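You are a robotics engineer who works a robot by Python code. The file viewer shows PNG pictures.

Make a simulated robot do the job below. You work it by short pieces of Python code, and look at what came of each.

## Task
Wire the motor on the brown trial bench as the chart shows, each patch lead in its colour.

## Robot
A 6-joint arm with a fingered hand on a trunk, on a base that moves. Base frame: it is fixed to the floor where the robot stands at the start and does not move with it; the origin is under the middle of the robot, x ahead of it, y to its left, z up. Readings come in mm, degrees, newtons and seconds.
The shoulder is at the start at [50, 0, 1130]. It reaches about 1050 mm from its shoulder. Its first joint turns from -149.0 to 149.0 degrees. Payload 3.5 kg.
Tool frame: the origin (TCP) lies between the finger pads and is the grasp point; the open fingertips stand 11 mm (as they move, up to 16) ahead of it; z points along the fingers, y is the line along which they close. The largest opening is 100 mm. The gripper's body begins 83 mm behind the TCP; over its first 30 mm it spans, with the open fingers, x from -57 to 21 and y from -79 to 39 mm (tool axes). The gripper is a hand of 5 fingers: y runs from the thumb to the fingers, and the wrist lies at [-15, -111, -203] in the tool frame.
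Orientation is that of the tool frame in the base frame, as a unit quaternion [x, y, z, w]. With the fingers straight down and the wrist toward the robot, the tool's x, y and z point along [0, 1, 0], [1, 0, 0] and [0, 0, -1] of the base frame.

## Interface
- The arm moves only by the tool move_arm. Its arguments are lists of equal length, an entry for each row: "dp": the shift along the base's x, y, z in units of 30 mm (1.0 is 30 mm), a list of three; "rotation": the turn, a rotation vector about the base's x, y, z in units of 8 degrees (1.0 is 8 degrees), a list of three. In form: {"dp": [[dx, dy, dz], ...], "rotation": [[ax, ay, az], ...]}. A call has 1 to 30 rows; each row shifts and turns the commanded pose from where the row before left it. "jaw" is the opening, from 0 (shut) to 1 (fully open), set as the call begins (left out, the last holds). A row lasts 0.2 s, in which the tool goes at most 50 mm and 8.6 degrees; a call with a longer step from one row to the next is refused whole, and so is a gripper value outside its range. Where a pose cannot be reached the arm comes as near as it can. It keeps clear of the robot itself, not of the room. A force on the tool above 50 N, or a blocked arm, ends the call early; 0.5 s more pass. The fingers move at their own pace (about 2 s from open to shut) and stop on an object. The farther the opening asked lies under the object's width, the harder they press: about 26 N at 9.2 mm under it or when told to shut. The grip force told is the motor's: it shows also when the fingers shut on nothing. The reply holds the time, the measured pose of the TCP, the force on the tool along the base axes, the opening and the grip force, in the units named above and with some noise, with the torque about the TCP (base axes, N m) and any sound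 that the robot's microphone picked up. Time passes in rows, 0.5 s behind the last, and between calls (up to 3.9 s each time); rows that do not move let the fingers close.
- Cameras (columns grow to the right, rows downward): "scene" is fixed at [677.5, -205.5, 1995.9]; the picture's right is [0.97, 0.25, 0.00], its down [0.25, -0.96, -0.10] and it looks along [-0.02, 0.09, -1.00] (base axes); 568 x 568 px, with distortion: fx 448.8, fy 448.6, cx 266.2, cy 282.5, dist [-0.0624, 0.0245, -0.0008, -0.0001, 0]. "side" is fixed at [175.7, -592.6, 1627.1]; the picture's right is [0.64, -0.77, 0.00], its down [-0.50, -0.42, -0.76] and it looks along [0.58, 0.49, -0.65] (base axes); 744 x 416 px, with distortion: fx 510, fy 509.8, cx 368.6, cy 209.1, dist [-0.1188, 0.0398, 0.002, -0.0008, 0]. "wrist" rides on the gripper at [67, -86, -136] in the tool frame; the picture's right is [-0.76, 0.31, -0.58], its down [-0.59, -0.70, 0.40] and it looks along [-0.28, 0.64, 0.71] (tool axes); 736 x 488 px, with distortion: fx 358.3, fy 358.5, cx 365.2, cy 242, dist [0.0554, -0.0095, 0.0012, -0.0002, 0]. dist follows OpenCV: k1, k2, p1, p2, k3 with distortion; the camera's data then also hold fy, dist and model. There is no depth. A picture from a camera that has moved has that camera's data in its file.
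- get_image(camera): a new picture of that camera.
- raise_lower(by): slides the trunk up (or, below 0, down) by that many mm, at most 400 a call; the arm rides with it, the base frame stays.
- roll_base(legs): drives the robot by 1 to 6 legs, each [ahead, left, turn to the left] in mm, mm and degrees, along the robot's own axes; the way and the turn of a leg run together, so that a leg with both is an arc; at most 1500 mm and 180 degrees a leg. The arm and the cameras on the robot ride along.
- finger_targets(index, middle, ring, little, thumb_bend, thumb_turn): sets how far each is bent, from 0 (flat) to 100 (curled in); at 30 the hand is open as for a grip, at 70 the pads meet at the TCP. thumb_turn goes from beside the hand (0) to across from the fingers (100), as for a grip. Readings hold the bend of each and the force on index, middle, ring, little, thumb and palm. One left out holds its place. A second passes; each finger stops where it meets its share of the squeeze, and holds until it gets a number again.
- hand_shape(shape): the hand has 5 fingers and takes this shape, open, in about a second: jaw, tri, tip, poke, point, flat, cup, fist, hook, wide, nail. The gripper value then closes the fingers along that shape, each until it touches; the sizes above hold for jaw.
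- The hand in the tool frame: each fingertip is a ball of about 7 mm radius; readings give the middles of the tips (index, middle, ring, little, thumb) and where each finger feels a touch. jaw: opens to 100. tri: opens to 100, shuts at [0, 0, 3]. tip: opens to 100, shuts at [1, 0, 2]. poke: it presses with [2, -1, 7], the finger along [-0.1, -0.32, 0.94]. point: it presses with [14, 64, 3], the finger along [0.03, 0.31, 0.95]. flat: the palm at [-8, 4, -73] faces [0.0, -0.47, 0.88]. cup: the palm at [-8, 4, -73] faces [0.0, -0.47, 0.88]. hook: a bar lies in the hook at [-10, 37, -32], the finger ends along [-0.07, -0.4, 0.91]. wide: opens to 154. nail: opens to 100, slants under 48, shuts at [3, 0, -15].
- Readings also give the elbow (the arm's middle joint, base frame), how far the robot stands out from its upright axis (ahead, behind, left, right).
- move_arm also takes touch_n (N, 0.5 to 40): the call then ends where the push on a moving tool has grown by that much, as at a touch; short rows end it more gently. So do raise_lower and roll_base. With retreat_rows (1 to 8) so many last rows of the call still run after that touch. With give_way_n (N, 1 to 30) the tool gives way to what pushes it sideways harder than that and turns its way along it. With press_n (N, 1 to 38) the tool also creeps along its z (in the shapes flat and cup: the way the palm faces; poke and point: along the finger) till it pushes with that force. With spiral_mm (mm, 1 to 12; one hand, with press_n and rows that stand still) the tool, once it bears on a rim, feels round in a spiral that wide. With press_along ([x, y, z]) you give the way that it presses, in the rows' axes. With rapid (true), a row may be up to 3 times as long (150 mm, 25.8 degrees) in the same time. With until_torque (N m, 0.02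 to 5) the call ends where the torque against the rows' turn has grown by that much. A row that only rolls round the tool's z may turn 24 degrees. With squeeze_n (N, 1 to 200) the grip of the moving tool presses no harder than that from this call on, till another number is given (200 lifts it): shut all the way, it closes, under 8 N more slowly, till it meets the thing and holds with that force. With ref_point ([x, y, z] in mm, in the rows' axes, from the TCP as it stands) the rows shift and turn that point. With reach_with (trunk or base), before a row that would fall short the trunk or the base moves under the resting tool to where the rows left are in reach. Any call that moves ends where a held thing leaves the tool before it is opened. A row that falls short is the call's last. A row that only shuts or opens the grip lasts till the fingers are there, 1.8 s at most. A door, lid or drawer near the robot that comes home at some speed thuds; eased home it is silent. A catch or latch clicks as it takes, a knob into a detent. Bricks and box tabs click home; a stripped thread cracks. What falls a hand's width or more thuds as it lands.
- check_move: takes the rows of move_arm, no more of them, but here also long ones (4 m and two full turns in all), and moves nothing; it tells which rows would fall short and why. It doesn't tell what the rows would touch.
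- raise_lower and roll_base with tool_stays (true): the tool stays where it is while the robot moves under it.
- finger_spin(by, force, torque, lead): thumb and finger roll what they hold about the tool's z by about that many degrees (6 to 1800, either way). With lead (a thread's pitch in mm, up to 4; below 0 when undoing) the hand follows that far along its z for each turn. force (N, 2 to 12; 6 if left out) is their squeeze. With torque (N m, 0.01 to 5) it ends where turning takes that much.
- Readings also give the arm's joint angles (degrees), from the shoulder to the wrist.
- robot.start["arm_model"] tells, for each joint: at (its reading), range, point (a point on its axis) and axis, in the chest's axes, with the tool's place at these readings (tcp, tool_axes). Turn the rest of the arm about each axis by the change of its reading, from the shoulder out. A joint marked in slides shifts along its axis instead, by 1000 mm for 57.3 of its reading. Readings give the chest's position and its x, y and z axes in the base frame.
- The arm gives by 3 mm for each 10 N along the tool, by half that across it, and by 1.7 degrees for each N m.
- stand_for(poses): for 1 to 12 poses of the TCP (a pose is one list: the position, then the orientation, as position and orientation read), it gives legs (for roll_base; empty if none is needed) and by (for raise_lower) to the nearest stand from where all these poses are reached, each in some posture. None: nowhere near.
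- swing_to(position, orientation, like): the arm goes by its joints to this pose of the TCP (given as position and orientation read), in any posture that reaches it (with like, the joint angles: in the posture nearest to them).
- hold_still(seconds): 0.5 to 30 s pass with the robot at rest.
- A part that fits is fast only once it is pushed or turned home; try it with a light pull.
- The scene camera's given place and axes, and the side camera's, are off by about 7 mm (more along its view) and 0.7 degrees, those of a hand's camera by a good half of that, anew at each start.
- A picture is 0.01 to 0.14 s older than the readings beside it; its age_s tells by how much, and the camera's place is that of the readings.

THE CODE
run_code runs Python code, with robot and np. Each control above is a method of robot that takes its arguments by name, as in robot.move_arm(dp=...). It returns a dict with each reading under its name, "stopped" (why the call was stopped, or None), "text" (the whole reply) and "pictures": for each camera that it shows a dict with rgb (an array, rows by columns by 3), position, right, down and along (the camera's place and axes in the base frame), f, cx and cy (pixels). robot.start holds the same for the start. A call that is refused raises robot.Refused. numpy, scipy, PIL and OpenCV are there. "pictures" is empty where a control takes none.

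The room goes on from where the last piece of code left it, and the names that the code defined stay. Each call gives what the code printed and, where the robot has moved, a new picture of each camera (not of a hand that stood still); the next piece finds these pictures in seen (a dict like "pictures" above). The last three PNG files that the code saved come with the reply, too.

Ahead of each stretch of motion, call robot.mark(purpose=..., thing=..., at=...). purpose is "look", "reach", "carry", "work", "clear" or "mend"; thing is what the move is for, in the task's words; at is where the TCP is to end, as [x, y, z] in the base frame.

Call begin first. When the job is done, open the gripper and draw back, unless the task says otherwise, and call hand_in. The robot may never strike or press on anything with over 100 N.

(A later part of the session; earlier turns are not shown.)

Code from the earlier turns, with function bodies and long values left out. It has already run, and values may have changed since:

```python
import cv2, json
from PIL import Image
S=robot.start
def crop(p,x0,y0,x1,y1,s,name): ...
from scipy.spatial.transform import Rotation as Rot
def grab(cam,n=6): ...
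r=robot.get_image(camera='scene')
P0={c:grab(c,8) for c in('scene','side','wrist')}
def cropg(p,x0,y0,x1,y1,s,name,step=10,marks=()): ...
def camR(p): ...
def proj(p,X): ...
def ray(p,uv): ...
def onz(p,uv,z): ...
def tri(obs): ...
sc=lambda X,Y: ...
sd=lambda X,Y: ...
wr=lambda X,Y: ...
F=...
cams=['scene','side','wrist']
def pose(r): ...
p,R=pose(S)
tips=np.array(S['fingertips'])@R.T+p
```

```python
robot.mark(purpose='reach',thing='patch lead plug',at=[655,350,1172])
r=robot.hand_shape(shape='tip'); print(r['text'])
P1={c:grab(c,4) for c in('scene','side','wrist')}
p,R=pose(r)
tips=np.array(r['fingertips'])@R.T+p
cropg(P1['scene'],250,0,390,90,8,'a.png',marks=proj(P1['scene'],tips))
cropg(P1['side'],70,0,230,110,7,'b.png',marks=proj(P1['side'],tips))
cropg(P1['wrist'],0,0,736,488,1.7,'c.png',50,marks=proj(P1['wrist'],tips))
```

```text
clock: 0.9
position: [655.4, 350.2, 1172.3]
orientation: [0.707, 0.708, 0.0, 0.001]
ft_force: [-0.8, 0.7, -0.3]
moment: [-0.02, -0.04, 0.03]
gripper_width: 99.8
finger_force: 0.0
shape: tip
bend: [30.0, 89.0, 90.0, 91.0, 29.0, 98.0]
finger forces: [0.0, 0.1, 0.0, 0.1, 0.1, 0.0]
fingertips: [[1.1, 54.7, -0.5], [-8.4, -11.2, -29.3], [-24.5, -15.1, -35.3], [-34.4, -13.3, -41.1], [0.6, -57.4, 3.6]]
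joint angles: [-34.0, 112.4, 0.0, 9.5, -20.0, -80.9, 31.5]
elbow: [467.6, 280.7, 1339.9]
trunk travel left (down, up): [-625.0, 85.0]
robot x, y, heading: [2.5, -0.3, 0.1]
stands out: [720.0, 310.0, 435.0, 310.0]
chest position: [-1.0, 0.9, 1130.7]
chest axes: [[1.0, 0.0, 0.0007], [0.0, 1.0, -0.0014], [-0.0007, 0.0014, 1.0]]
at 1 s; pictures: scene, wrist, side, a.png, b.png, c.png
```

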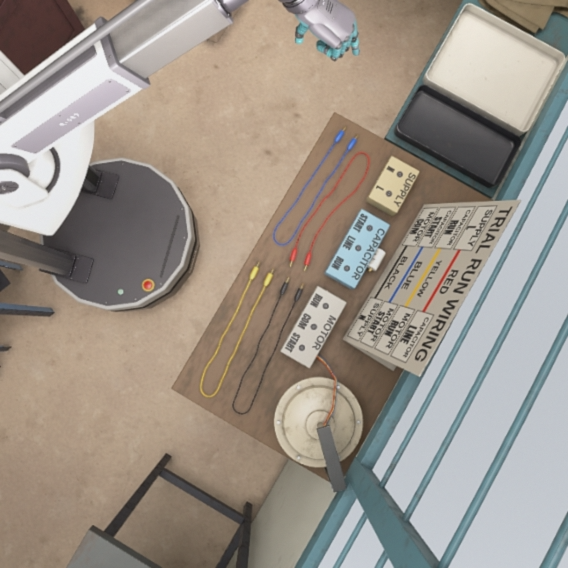

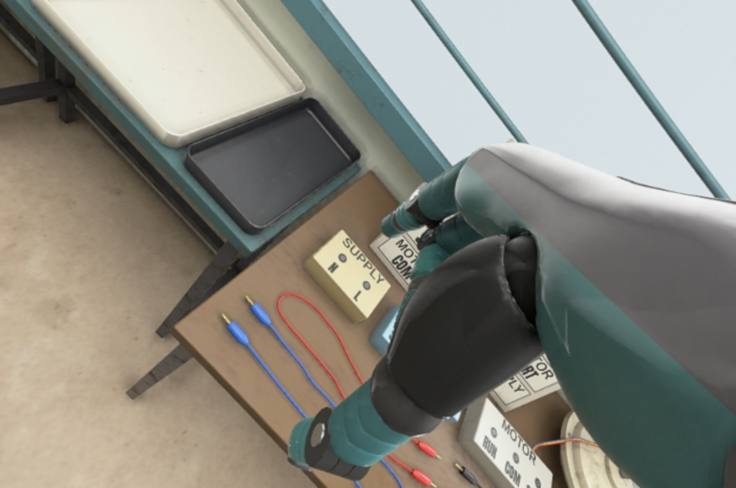

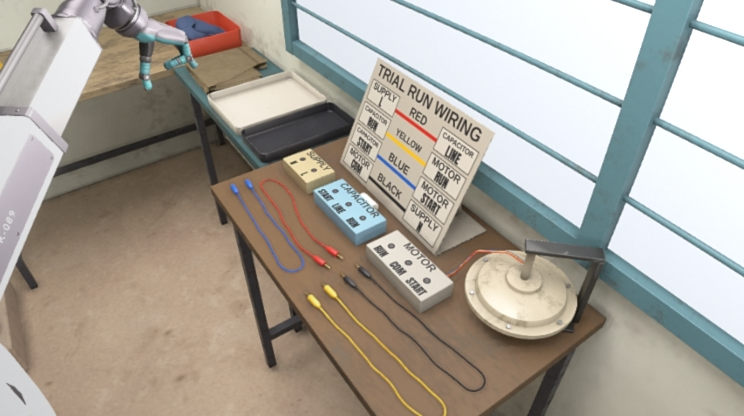

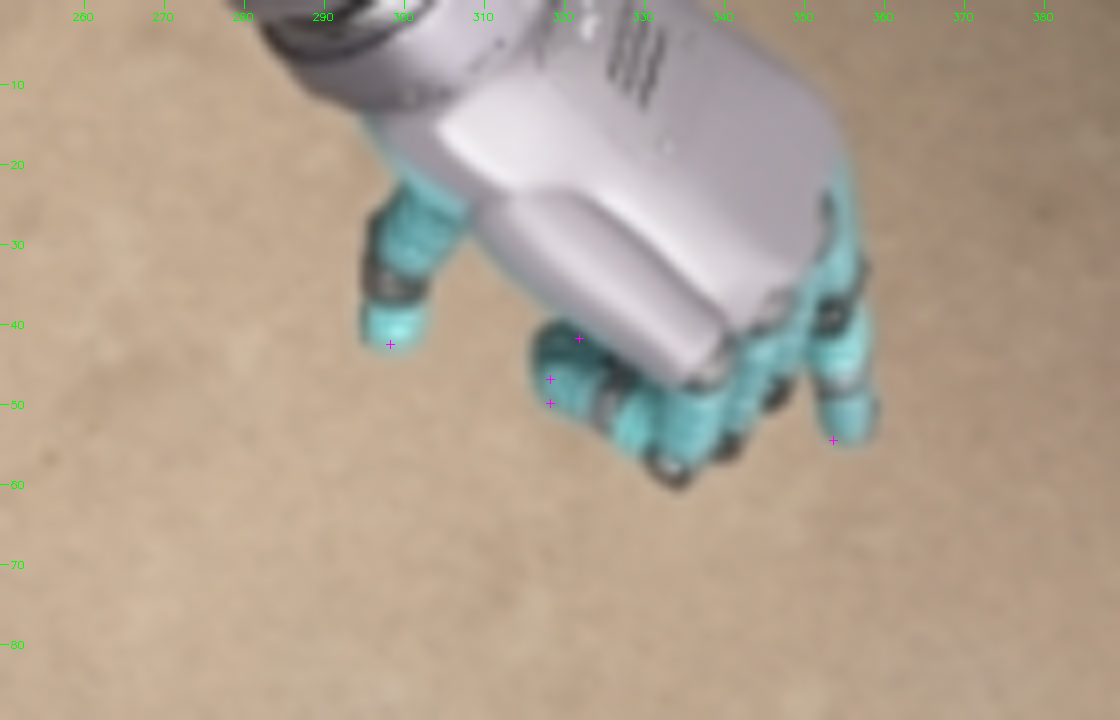

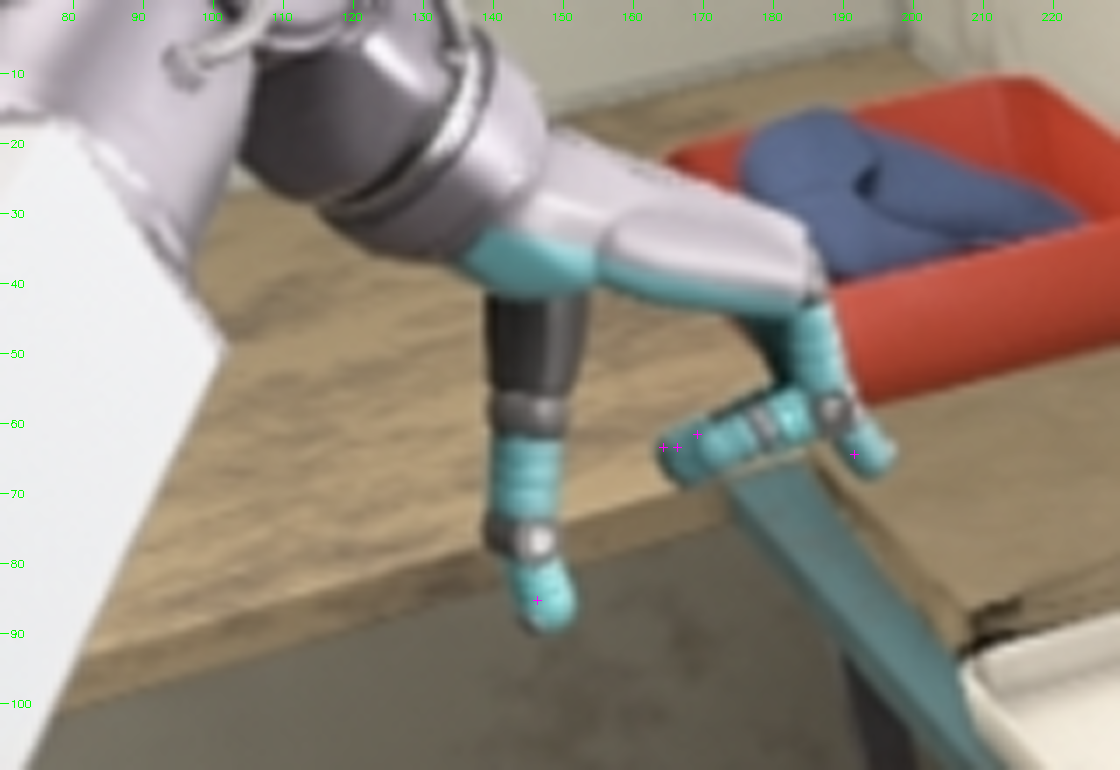

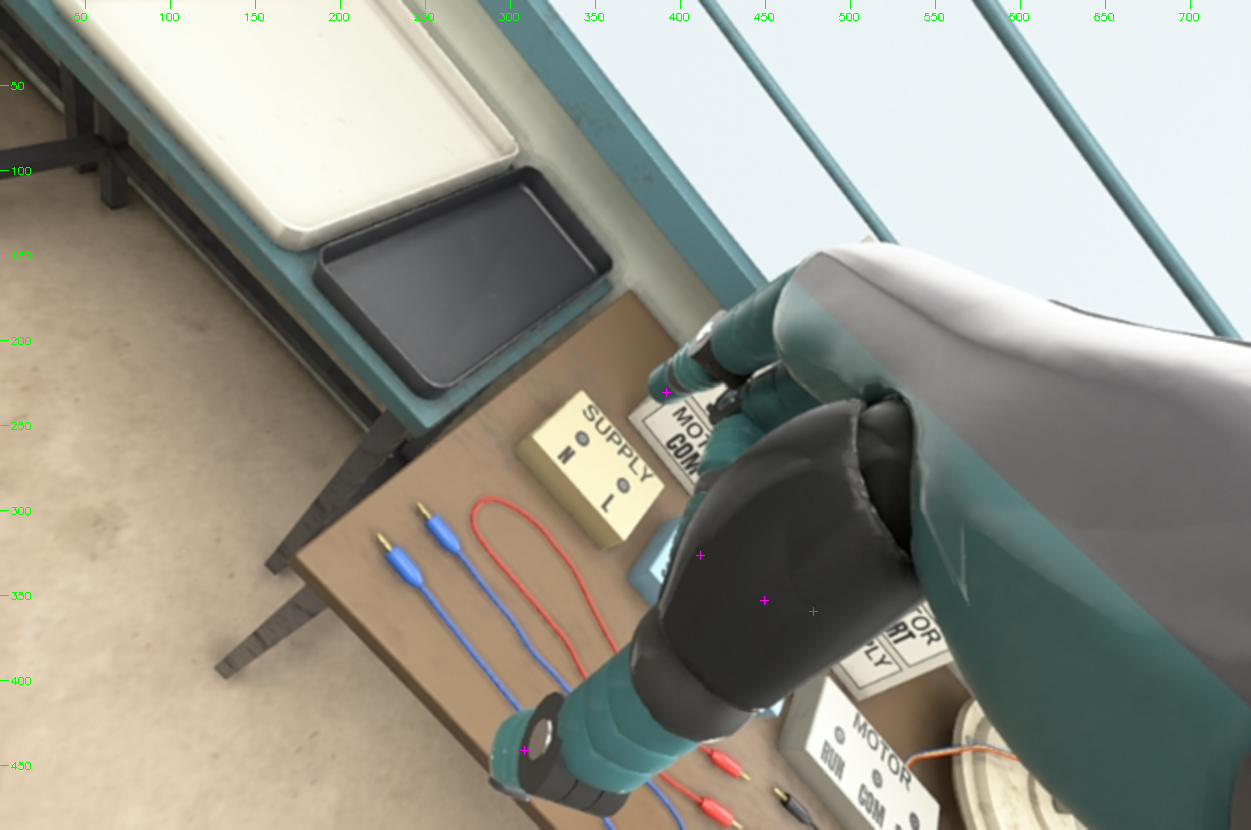

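```python
from scipy.spatial.transform import Slerp
from scipy.interpolate import CubicSpline, PchipInterpolator
UP=np.array([0,0,1.])
th=np.radians(-15.4); U=np.array([np.cos(th),np.sin(th),0]); V=np.array([-np.sin(th),np.cos(th),0])
unit=lambda v:np.array(v,float)/np.linalg.norm(v)
def Rpick(a,s,al):
    a=unit([a[0],a[1],0]); al=np.radians(al)
    z=-UP*np.cos(al)+a*np.sin(al); x=s*(a*np.cos(al)+UP*np.sin(al)); return np.c_[x,np.cross(z,x),z]
def Rins(s,al,psi):
    al=np.radians(al); ps=np.radians(psi)
    y=U*np.cos(ps)+V*np.sin(ps); zh=-s*np.cross(UP,y)
    z=zh*np.cos(al)-UP*np.sin(al); return np.c_[np.cross(y,z),y,z]
# nominal camera mount from readings
p,R=pose(S); w=S['pictures']['wrist']
print(R.T@(w['position']-p), camR(w)@R)
p,R=pose(r); w=P1['wrist']
print(R.T@(w['position']-p), camR(w)@R)
def rows_to(p0,R0,p1,R1,n):
    rv=Rot.from_matrix(R1@R0.T).as_rotvec(degrees=True)
    return dict(dp=[list((p1-p0)/30/n)]*n,rotation=[list(rv/8/n)]*n)
def chk(p1,R1,n=4):
    return robot.check_move(**rows_to(p,R,np.array(p1,float),R1,n))['text']
tests={'k1':([697.5,-100,826],Rpick([.167,.986],1,30)),'y1':([611,-80,826],Rpick([.18,.98],1,30)),'b2':([779,327,826],Rpick([.23,.97],1,30)),
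'r2':([739,-10,826],Rpick([0,-1],-1,45)),'r1':([700,-9,826],Rpick([0,-1],-1,45))}
for nm,X in dict(MC=[795,-179,870],MS=[779,-237,870],SN=[917,264,870],CS=[874,106,870]).items():
    for ps in(30,60,90): tests[nm+str(ps)]=(X,Rins(1,30,ps))
for nm,X in dict(SL=[901,206,870],CL=[857,47,870]).items():
    for ps in(0,-45,-90): tests[nm+str(ps)]=(X,Rins(-1,45,ps))
for k,(X,Rr) in tests.items(): print(k,chk(X,Rr))
print(Rins(1,30,90)@np.array([.866,0,.5]),Rins(-1,45,0)@np.array([-.707,0,.707]))
```

```text
[  66.12  -86.41 -135.6 ] [[-0.76  0.31 -0.58]
 [-0.59 -0.7   0.4 ]
 [-0.28  0.64  0.71]]
[  66.93  -86.01 -135.42] [[-0.76  0.31 -0.58]
 [-0.59 -0.7   0.4 ]
 [-0.28  0.64  0.71]]
k1 every row is in reach
fingertips at the last pose, as now bent (base frame): [[752.0, -110.0, 827.0], [683.0, -122.0, 847.0], [676.0, -137.0, 845.0], [677.0, -150.0, 844.0], [641.0, -91.0, 824.0]]
y1 would fall short: row 2, 3, 4 (row 2: joint 3 at its end (1 is at the shoulder); short by 19.0 mm and 1.0 degrees; another posture of the arm reaches the last pose; with reach_with the robot looks for a place from which the rows are in reach)
fingertips at the last pose, as now bent (base frame): [[666.0, -91.0, 827.0], [597.0, -102.0, 847.0], [589.0, -117.0, 845.0], [590.0, -129.0, 844.0], [555.0, -70.0, 824.0]]
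b2 every row is in reach
fingertips at the last pose, as now bent (base frame): [[833.0, 313.0, 827.0], [764.0, 306.0, 847.0], [755.0, 291.0, 845.0], [755.0, 279.0, 844.0], [724.0, 340.0, 824.0]]
r2 every row is in reach
fingertips at the last pose, as now bent (base frame): [[795.0, -11.0, 826.0], [729.0, 2.0, 853.0], [724.0, -4.0, 868.0], [727.0, -8.0, 880.0], [682.0, -14.0, 824.0]]
r1 every row is in reach
fingertips at the last pose, as now bent (base frame): [[756.0, -10.0, 826.0], [690.0, 3.0, 853.0], [685.0, -3.0, 868.0], [688.0, -7.0, 880.0], [643.0, -13.0, 824.0]]
MC30 every row is in reach
fingertips at the last pose, as now bent (base frame): [[849.0, -167.0, 870.0], [780.0, -164.0, 893.0], [776.0, -167.0, 909.0], [779.0, -167.0, 921.0], [740.0, -198.0, 869.0]]
MC60 every row is in reach
fingertips at the last pose, as now bent (base frame): [[835.0, -142.0, 870.0], [773.0, -174.0, 893.0], [771.0, -179.0, 909.0], [774.0, -177.0, 921.0], [756.0, -223.0, 869.0]]
MC90 every row is in reach
fingertips at the last pose, as now bent (base frame): [[810.0, -128.0, 870.0], [773.0, -186.0, 893.0], [774.0, -191.0, 909.0], [775.0, -189.0, 921.0], [783.0, -238.0, 869.0]]
MS30 every row is in reach
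fingertips at the last pose, as now bent (base frame): [[833.0, -225.0, 870.0], [764.0, -222.0, 893.0], [760.0, -225.0, 909.0], [763.0, -225.0, 921.0], [724.0, -256.0, 869.0]]
MS60 every row is in reach
fingertips at the last pose, as now bent (base frame): [[819.0, -200.0, 870.0], [757.0, -232.0, 893.0], [755.0, -237.0, 909.0], [758.0, -235.0, 921.0], [740.0, -281.0, 869.0]]
MS90 every row is in reach
fingertips at the last pose, as now bent (base frame): [[794.0, -186.0, 870.0], [757.0, -244.0, 893.0], [758.0, -249.0, 909.0], [759.0, -247.0, 921.0], [767.0, -296.0, 869.0]]
SN30 would fall short: row 4 (row 4: joint 3 at its end (1 is at the shoulder); short by 24.0 mm and 3.0 degrees; no clear posture reaches the last pose from here; it does with the base 100.0 mm ahead and 0.0 to the left; it does with the tool turned by [23.0, -5.0, 18.0] degrees about the base axes; with reach_with the robot looks for a place from which the rows are in reach)
fingertips at the last pose, as now bent (base frame): [[971.0, 276.0, 870.0], [902.0, 279.0, 893.0], [898.0, 276.0, 909.0], [901.0, 276.0, 921.0], [862.0, 245.0, 869.0]]
SN60 every row is in reach
fingertips at the last pose, as now bent (base frame): [[957.0, 301.0, 870.0], [895.0, 269.0, 893.0], [893.0, 264.0, 909.0], [896.0, 266.0, 921.0], [878.0, 220.0, 869.0]]
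SN90 every row is in reach
fingertips at the last pose, as now bent (base frame): [[932.0, 315.0, 870.0], [895.0, 257.0, 893.0], [896.0, 252.0, 909.0], [897.0, 254.0, 921.0], [905.0, 206.0, 869.0]]
CS30 every row is in reach
fingertips at the last pose, as now bent (base frame): [[928.0, 118.0, 870.0], [859.0, 121.0, 893.0], [855.0, 118.0, 909.0], [858.0, 118.0, 921.0], [819.0, 87.0, 869.0]]
CS60 every row is in reach
fingertips at the last pose, as now bent (base frame): [[914.0, 143.0, 870.0], [853.0, 111.0, 893.0], [851.0, 106.0, 909.0], [853.0, 108.0, 921.0], [835.0, 62.0, 869.0]]
CS90 every row is in reach
fingertips at the last pose, as now bent (base frame): [[889.0, 157.0, 870.0], [852.0, 99.0, 893.0], [853.0, 94.0, 909.0], [854.0, 96.0, 921.0], [862.0, 48.0, 869.0]]
SL0 every row is in reach
fingertips at the last pose, as now bent (base frame): [[955.0, 190.0, 871.0], [884.0, 181.0, 884.0], [875.0, 168.0, 878.0], [875.0, 156.0, 875.0], [846.0, 222.0, 868.0]]
SL-45 every row is in reach
fingertips at the last pose, as now bent (base frame): [[929.0, 157.0, 871.0], [873.0, 201.0, 884.0], [857.0, 198.0, 878.0], [848.0, 189.0, 875.0], [875.0, 256.0, 868.0]]
SL-90 would fall short: row 4 (row 4: joint 3 at its end (1 is at the shoulder); short by 5.0 mm and 1.0 degrees; the last pose is in reach with the trunk moved by -50.0 mm; with reach_with the robot looks for a place from which the rows are in reach)
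fingertips at the last pose, as now bent (base frame): [[888.0, 151.0, 871.0], [879.0, 222.0, 884.0], [866.0, 231.0, 878.0], [853.0, 231.0, 875.0], [919.0, 260.0, 868.0]]
CL0 every row is in reach
fingertips at the last pose, as now bent (base frame): [[911.0, 31.0, 871.0], [840.0, 22.0, 884.0], [831.0, 9.0, 878.0], [831.0, -3.0, 875.0], [802.0, 63.0, 868.0]]
CL-45 every row is in reach
fingertips at the last pose, as now bent (base frame): [[885.0, -2.0, 871.0], [829.0, 41.0, 884.0], [813.0, 38.0, 878.0], [804.0, 30.0, 875.0], [831.0, 97.0, 868.0]]
CL-90 every row is in reach
fingertips at the last pose, as now bent (base frame): [[844.0, -8.0, 871.0], [835.0, 63.0, 884.0], [822.0, 72.0, 878.0], [809.0, 72.0, 875.0], [875.0, 100.0, 868.0]]
[ 0. -0. -1.] [ 0.  0. -1.]
at 1 s; pictures: scene, wrist, side
```

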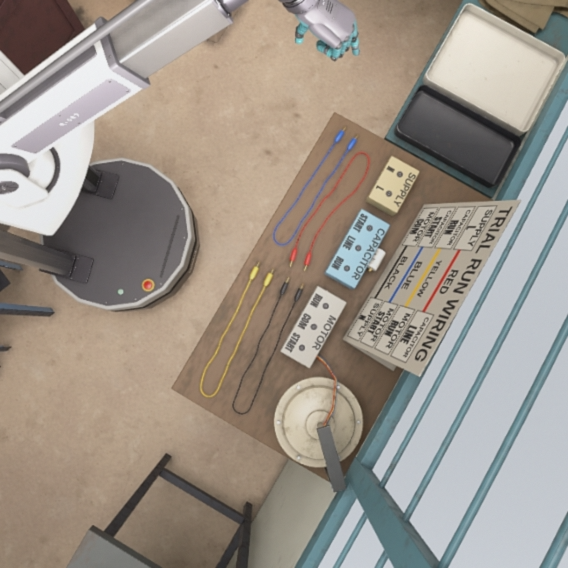

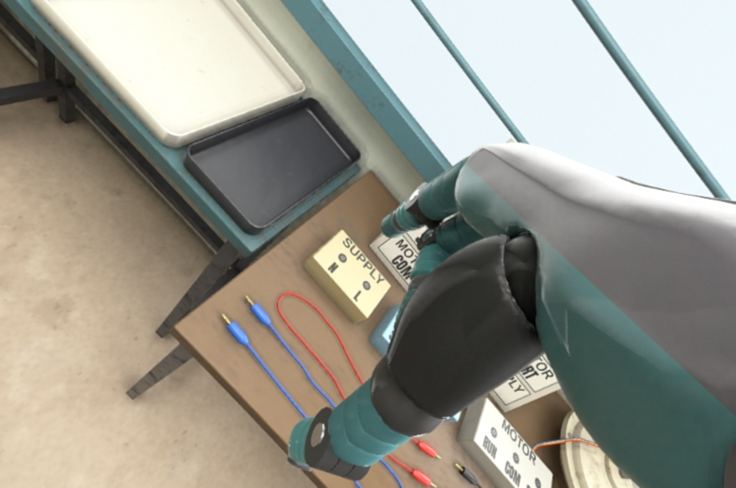

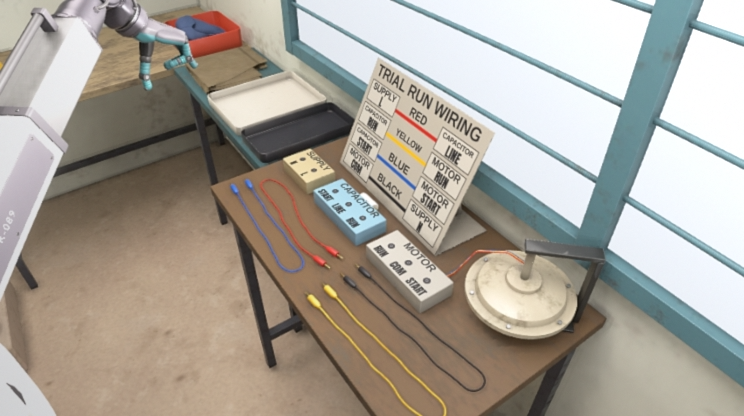

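```python
LOG=[]; VIEWS={}
last=r
def short(r):
    print('t',r['clock'],'pos',r['position'],'F',r['ft_force'],'M',r['moment'],'w',r['gripper_width'],'grip',r['finger_force'],'ff',r['finger forces'],'stop',r['stopped'])
    print('  tips',r['fingertips'][0],r['fingertips'][4],'J',r['joint angles'],'trunk',r['trunk travel left (down, up)'])
    extra=[l for l in r['text'].split('\n') if l.split(':')[0] not in S]
    if extra: print('  ',extra)
def plan(p0,R0,wps,vmax=40.,wmax=7.,ease=True,nmin=2):
    Ps=np.array([p0]+[w[0] for w in wps],float); Rs=[R0]+[w[1] for w in wps]
    seg=[max(np.linalg.norm(Ps[i+1]-Ps[i])/vmax,Rot.from_matrix(Rs[i+1]@Rs[i].T).magnitude()*57.3/wmax,1e-3) for i in range(len(wps))]
    t=np.r_[0,np.cumsum(seg)]
    f=PchipInterpolator(t,Ps) if len(wps)>1 else (lambda x:Ps[0]+np.outer(x/t[-1],Ps[1]-Ps[0]))
    sl=Slerp(t,Rot.from_matrix(np.array(Rs)))
    n=max(nmin,int(np.ceil(t[-1]))+(1 if ease and t[-1]>2 else 0))
    while True:
        wgt=np.ones(n)
        if ease and n>=4: wgt[0]=wgt[-1]=.5
        tt=np.clip(np.r_[0,np.cumsum(wgt)]/wgt.sum()*t[-1],0,t[-1])
        X=f(tt); Q=sl(tt)
        dp=np.diff(X,axis=0); dr=np.array([(Q[i+1]*Q[i].inv()).as_rotvec(degrees=True) for i in range(n)])
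        if np.linalg.norm(dp,axis=1).max()<49 and np.linalg.norm(dr,axis=1).max()<8.5: break
        n+=1
    return dict(dp=(dp/30).tolist(),rotation=(dr/8).tolist())
MOUNT=[]
def cur():
    return CUR
def setcur(r):
    global CUR,last
    last=r; CUR=pose(r); LOG.append(r)
    if 'wrist' in r.get('pictures',{}):
        w=r['pictures']['wrist']; p,R=CUR
        MOUNT.append((R.T@(w['position']-p),camR(w)@R))
setcur(S); setcur(r)
def go(wps,vmax=40.,wmax=7.,hold=0,check=True,nmin=2,**kw):
    rows=plan(*CUR,wps,vmax,wmax,nmin=nmin)
    rows['dp']+= [[0,0,0]]*hold; rows['rotation']+=[[0,0,0]]*hold
    if check:
        c=robot.check_move(**rows)['text']
        if not c.startswith('every row') and 'reach_with' not in kw:
            print('NOT MOVED:',c); return None
    r=robot.move_arm(**rows,**kw); setcur(r); short(r); return r
def look(name,n=5,cams=('scene','side','wrist')):
    VIEWS[name]={c:grab(c,n) for c in cams}; VIEWS[name]['r']=last; return VIEWS[name]
VIEWS['v0']=dict(P0,r=S); VIEWS['v1']=dict(P1,r=r)
Rk1=Rpick([.167,.986],1,30)
Rm=Slerp([0,1],Rot.from_matrix([CUR[1],Rk1]))(.6).as_matrix()
robot.mark(purpose='reach',thing='black patch lead, first plug',at=[697,-100,826])
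r=go([([678,110,1030],Rm)],jaw=0.3)
v=look('v2'); print(r['pictures'].keys())
cropg(v['wrist'],0,0,736,488,1.8,'a.png',50)
```

```text
t 3.8 pos [678.0, 109.8, 1030.7] F [-1.0, 0.0, 0.4] M [-0.01, 0.03, 0.01] w 31.7 grip 0.0 ff [0.1, 0.1, 0.0, 0.1, 0.0, 0.0] stop None
  tips [-0.7, 21.8, 4.5] [-0.2, -23.3, 3.1] J [-4.9, 99.8, 0.0, 2.2, 8.5, -59.6, 14.9] trunk [-625.0, 85.0]
   ["joints allow a turn about the tool's z of: [100.0, -80.0]"]
dict_keys([])
at 4 s; pictures: scene, wrist, side, a.png
```

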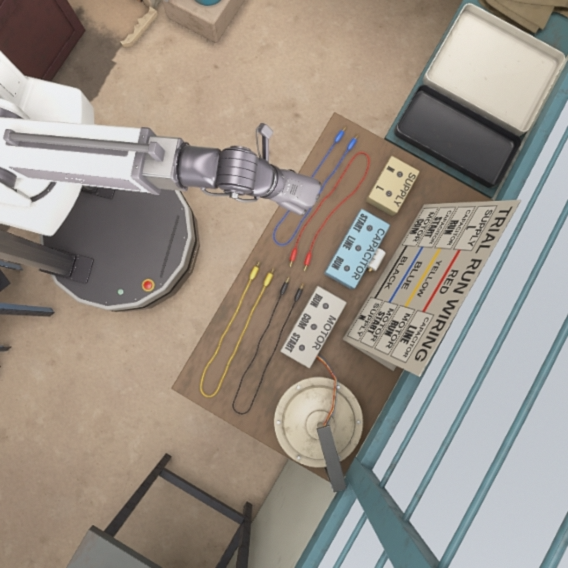

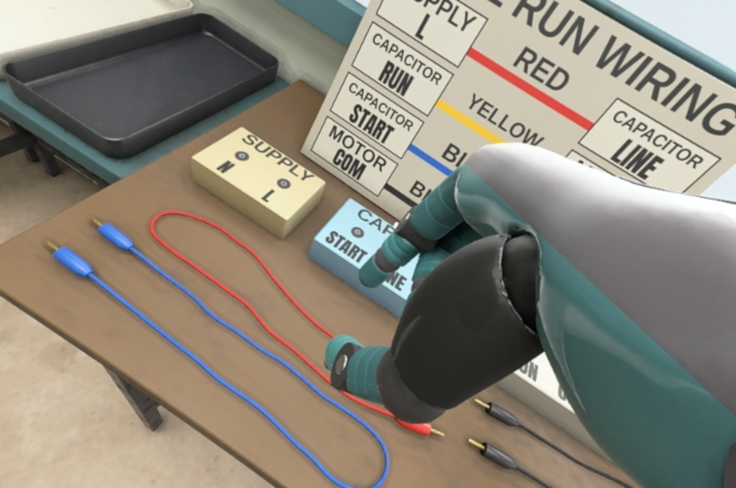

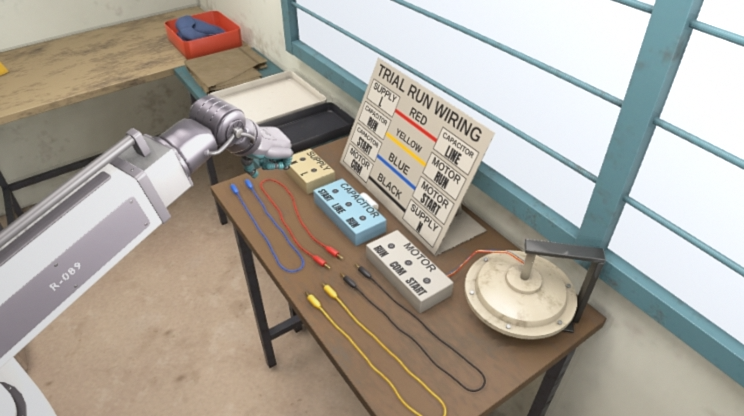

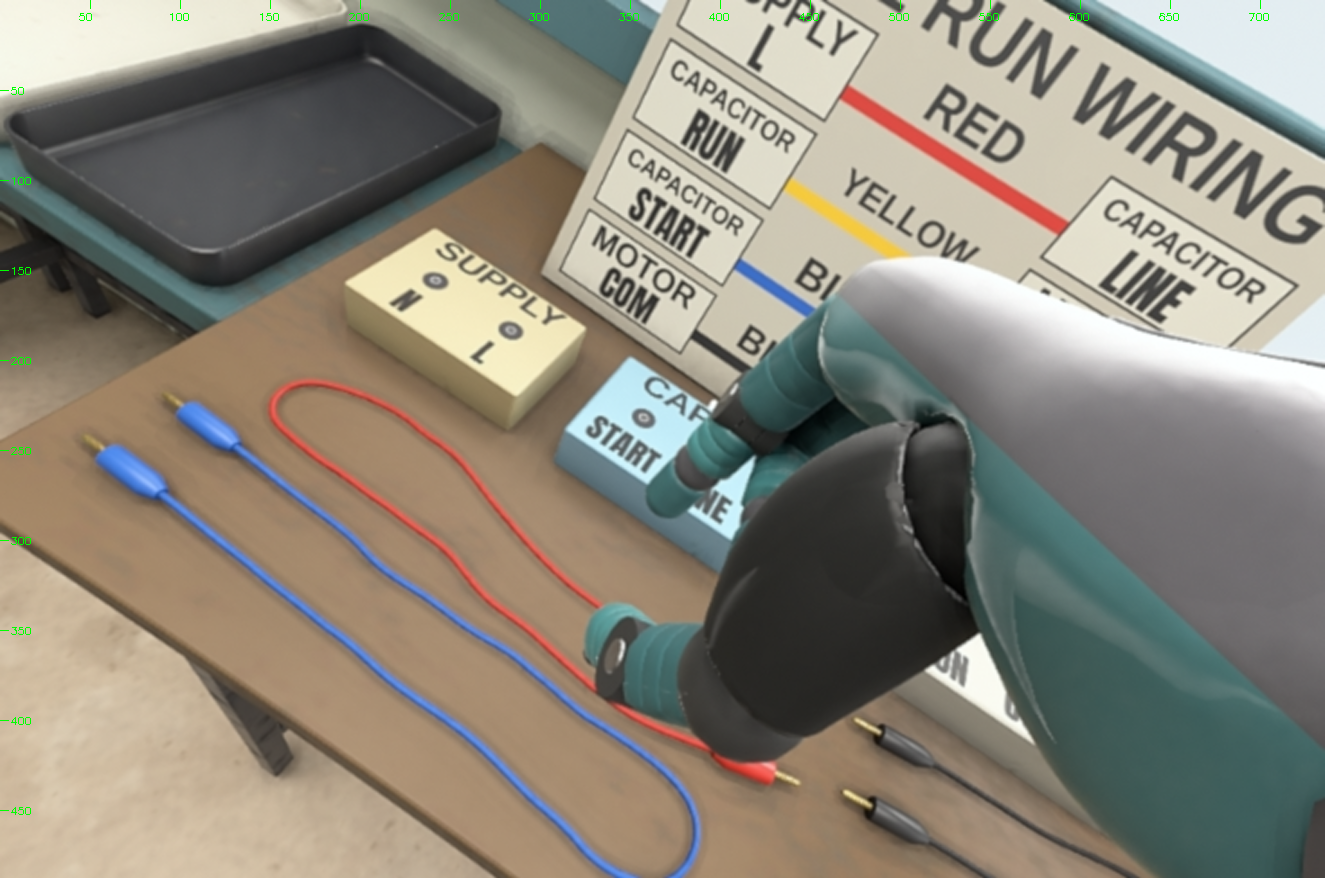

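```python
r=go([([694,-95,910],Rk1)])
v=look('v3')
cropg(v['wrist'],0,0,736,488,1.8,'a.png',50)
cropg(v['side'],250,170,430,330,6,'b.png',10)
cropg(v['scene'],200,230,350,350,7,'c.png',10)
```

```text
t 5.7 pos [694.7, -98.1, 910.0] F [0.2, 0.0, -0.2] M [-0.02, 0.01, 0.0] w 31.7 grip 0.0 ff [0.0, 0.1, 0.1, 0.0, 0.0, 0.0] stop None
  tips [-0.7, 21.8, 4.5] [-0.2, -23.3, 3.1] J [20.5, 84.6, 0.0, 4.2, 38.6, -54.6, -14.7] trunk [-625.0, 85.0]
   ["joints allow a turn about the tool's z of: [130.0, -60.0]"]
at 6 s; pictures: scene, wrist, side, a.png, b.png, c.png
```

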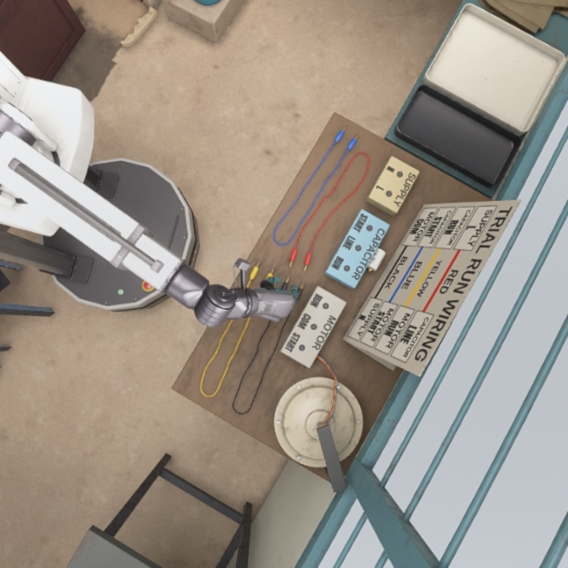

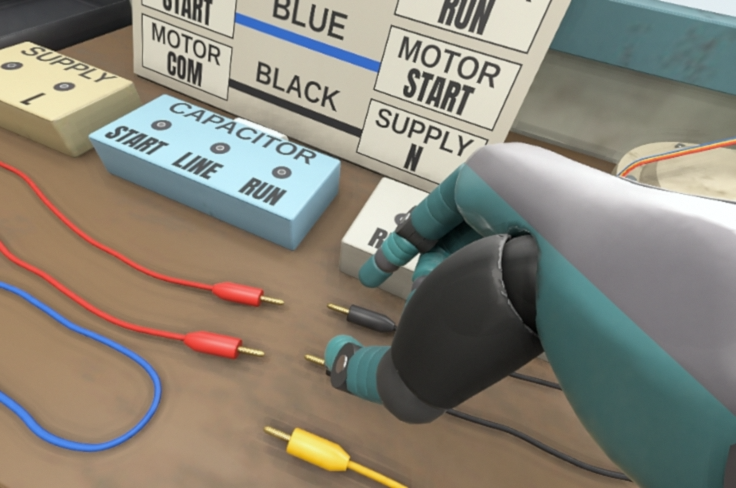

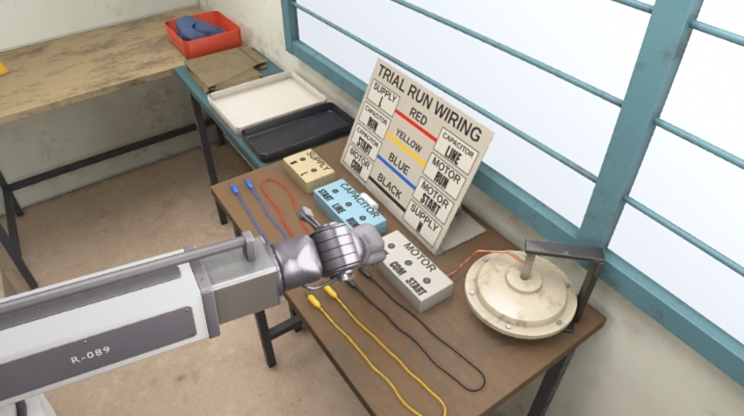

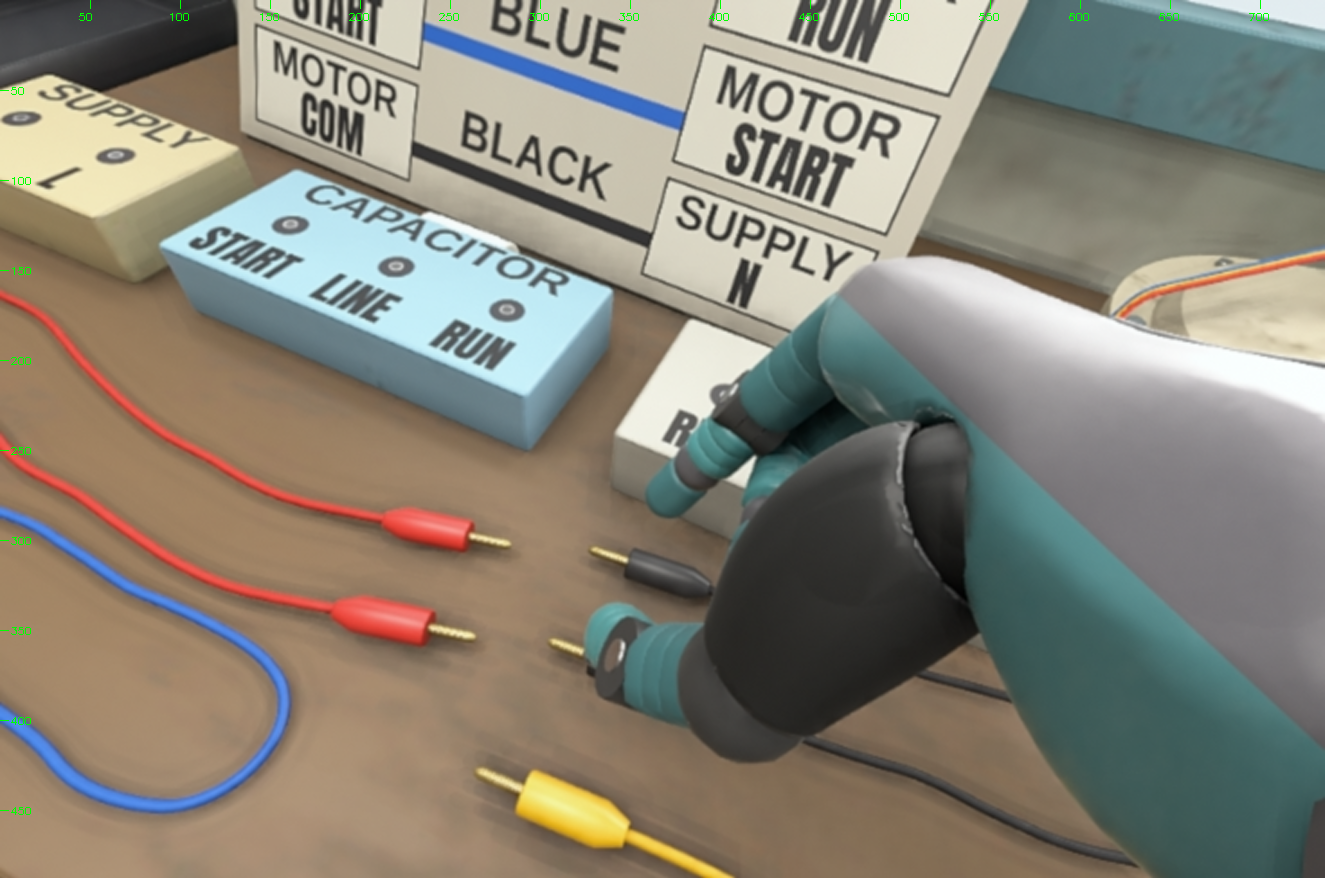

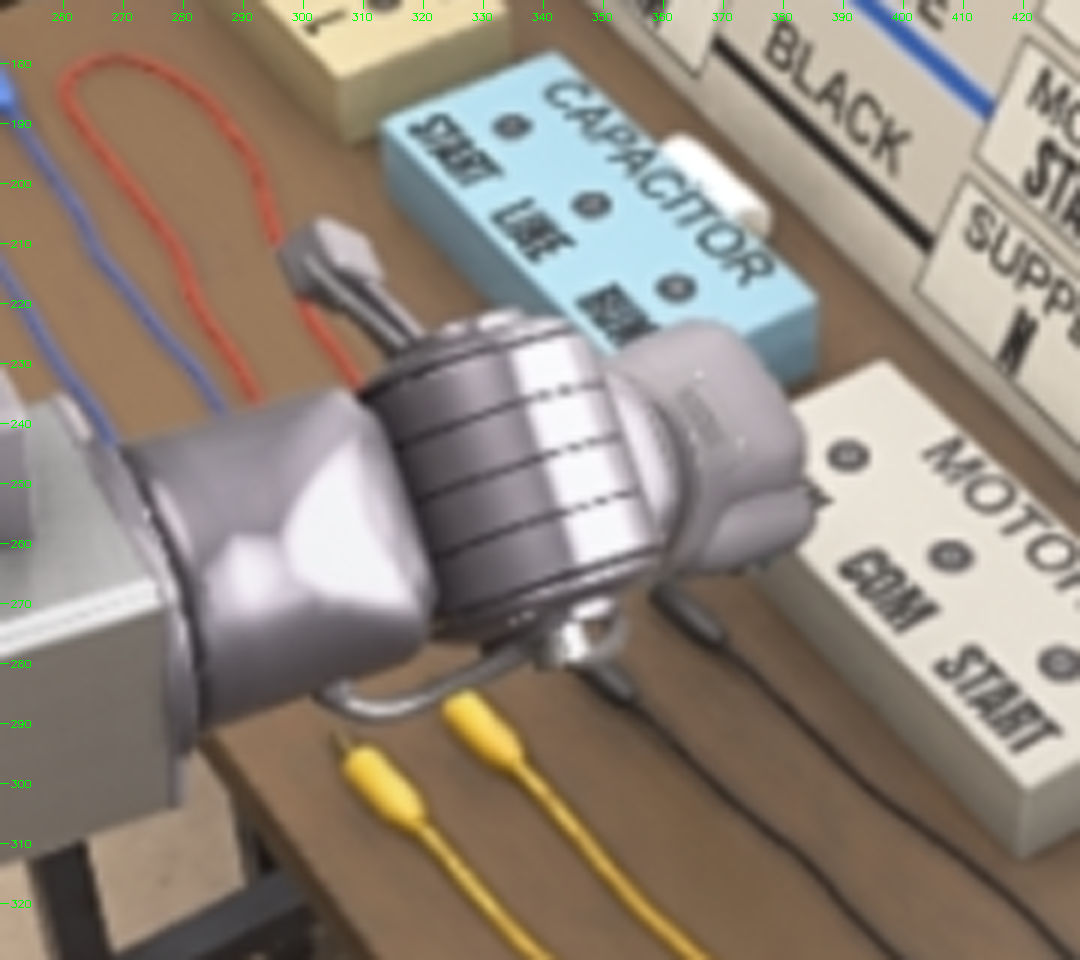

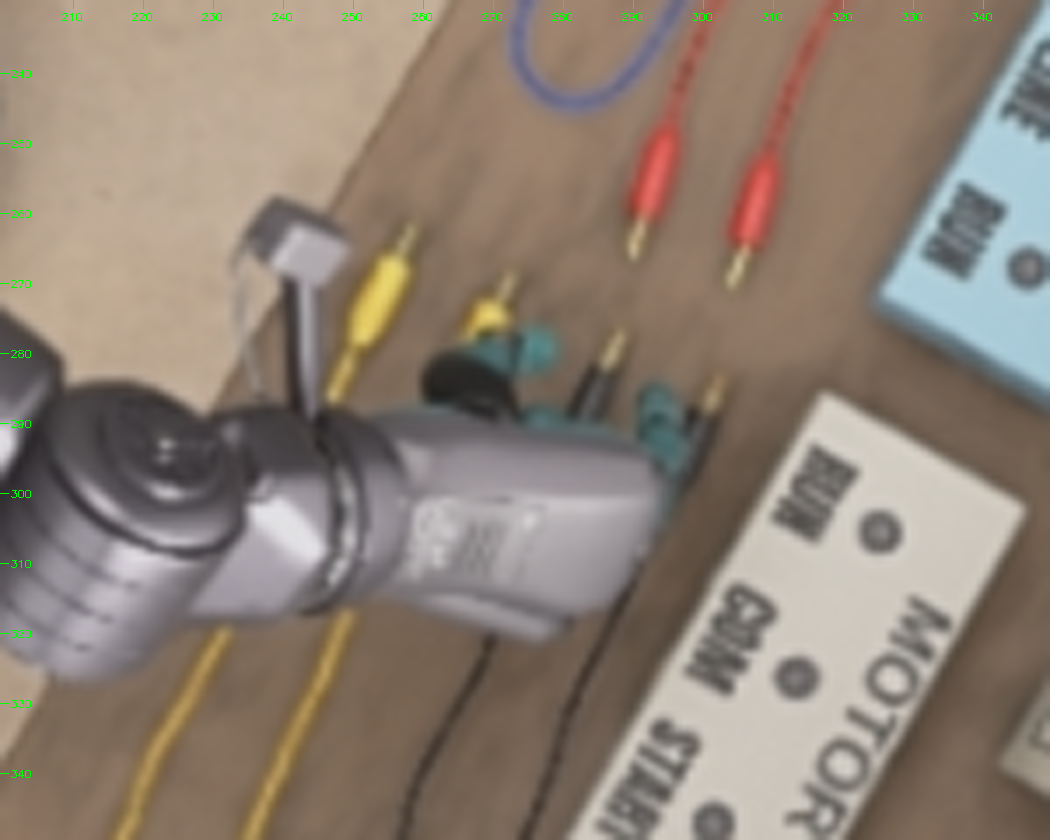

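```python
w=VIEWS['v3']['wrist']
cropg(w,170,270,410,488,5,'a.png',10)
cropg(w,0,30,360,260,3.6,'b.png',20)
cropg(VIEWS['v2']['wrist'],400,380,540,488,8,'c.png',10)
ws=[robot.get_image(camera='wrist')['pictures']['wrist'] for _ in range(4)]
for q in ws: print(q['position'],q['along'],q['right'])
print(w['position'])
for nm in VIEWS:
    p,R=pose(VIEWS[nm]['r']); q=VIEWS[nm]['wrist']; print(nm,R.T@(q['position']-p), np.round(camR(q)@R,4).tolist())
```

```text
[ 606.8  -93.9 1060.5] [ 0.65  0.01 -0.76] [ 0.14 -0.98  0.12]
[ 606.8  -93.9 1060.5] [ 0.65  0.01 -0.76] [ 0.14 -0.98  0.12]
[ 606.8  -93.9 1060.5] [ 0.65  0.01 -0.76] [ 0.14 -0.98  0.12]
[ 606.8  -93.9 1060.5] [ 0.65  0.01 -0.76] [ 0.14 -0.98  0.12]
[ 606.8  -93.9 1060.5]
v0 [  66.12  -86.41 -135.6 ] [[-0.757, 0.305, -0.5779], [-0.5887, -0.7021, 0.4005], [-0.2836, 0.6434, 0.7111]]
v1 [  66.93  -86.01 -135.42] [[-0.757, 0.3062, -0.5774], [-0.5884, -0.7038, 0.398], [-0.2844, 0.641, 0.7129]]
v2 [  66.76  -86.21 -135.29] [[-0.757, 0.3074, -0.5766], [-0.5894, -0.7023, 0.3992], [-0.2821, 0.6422, 0.7129]]
v3 [  66.92  -87.29 -135.26] [[-0.7552, 0.3085, -0.5783], [-0.5913, -0.7015, 0.3978], [-0.2829, 0.6424, 0.7122]]
at 6 s; pictures: a.png, b.png, c.png
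```

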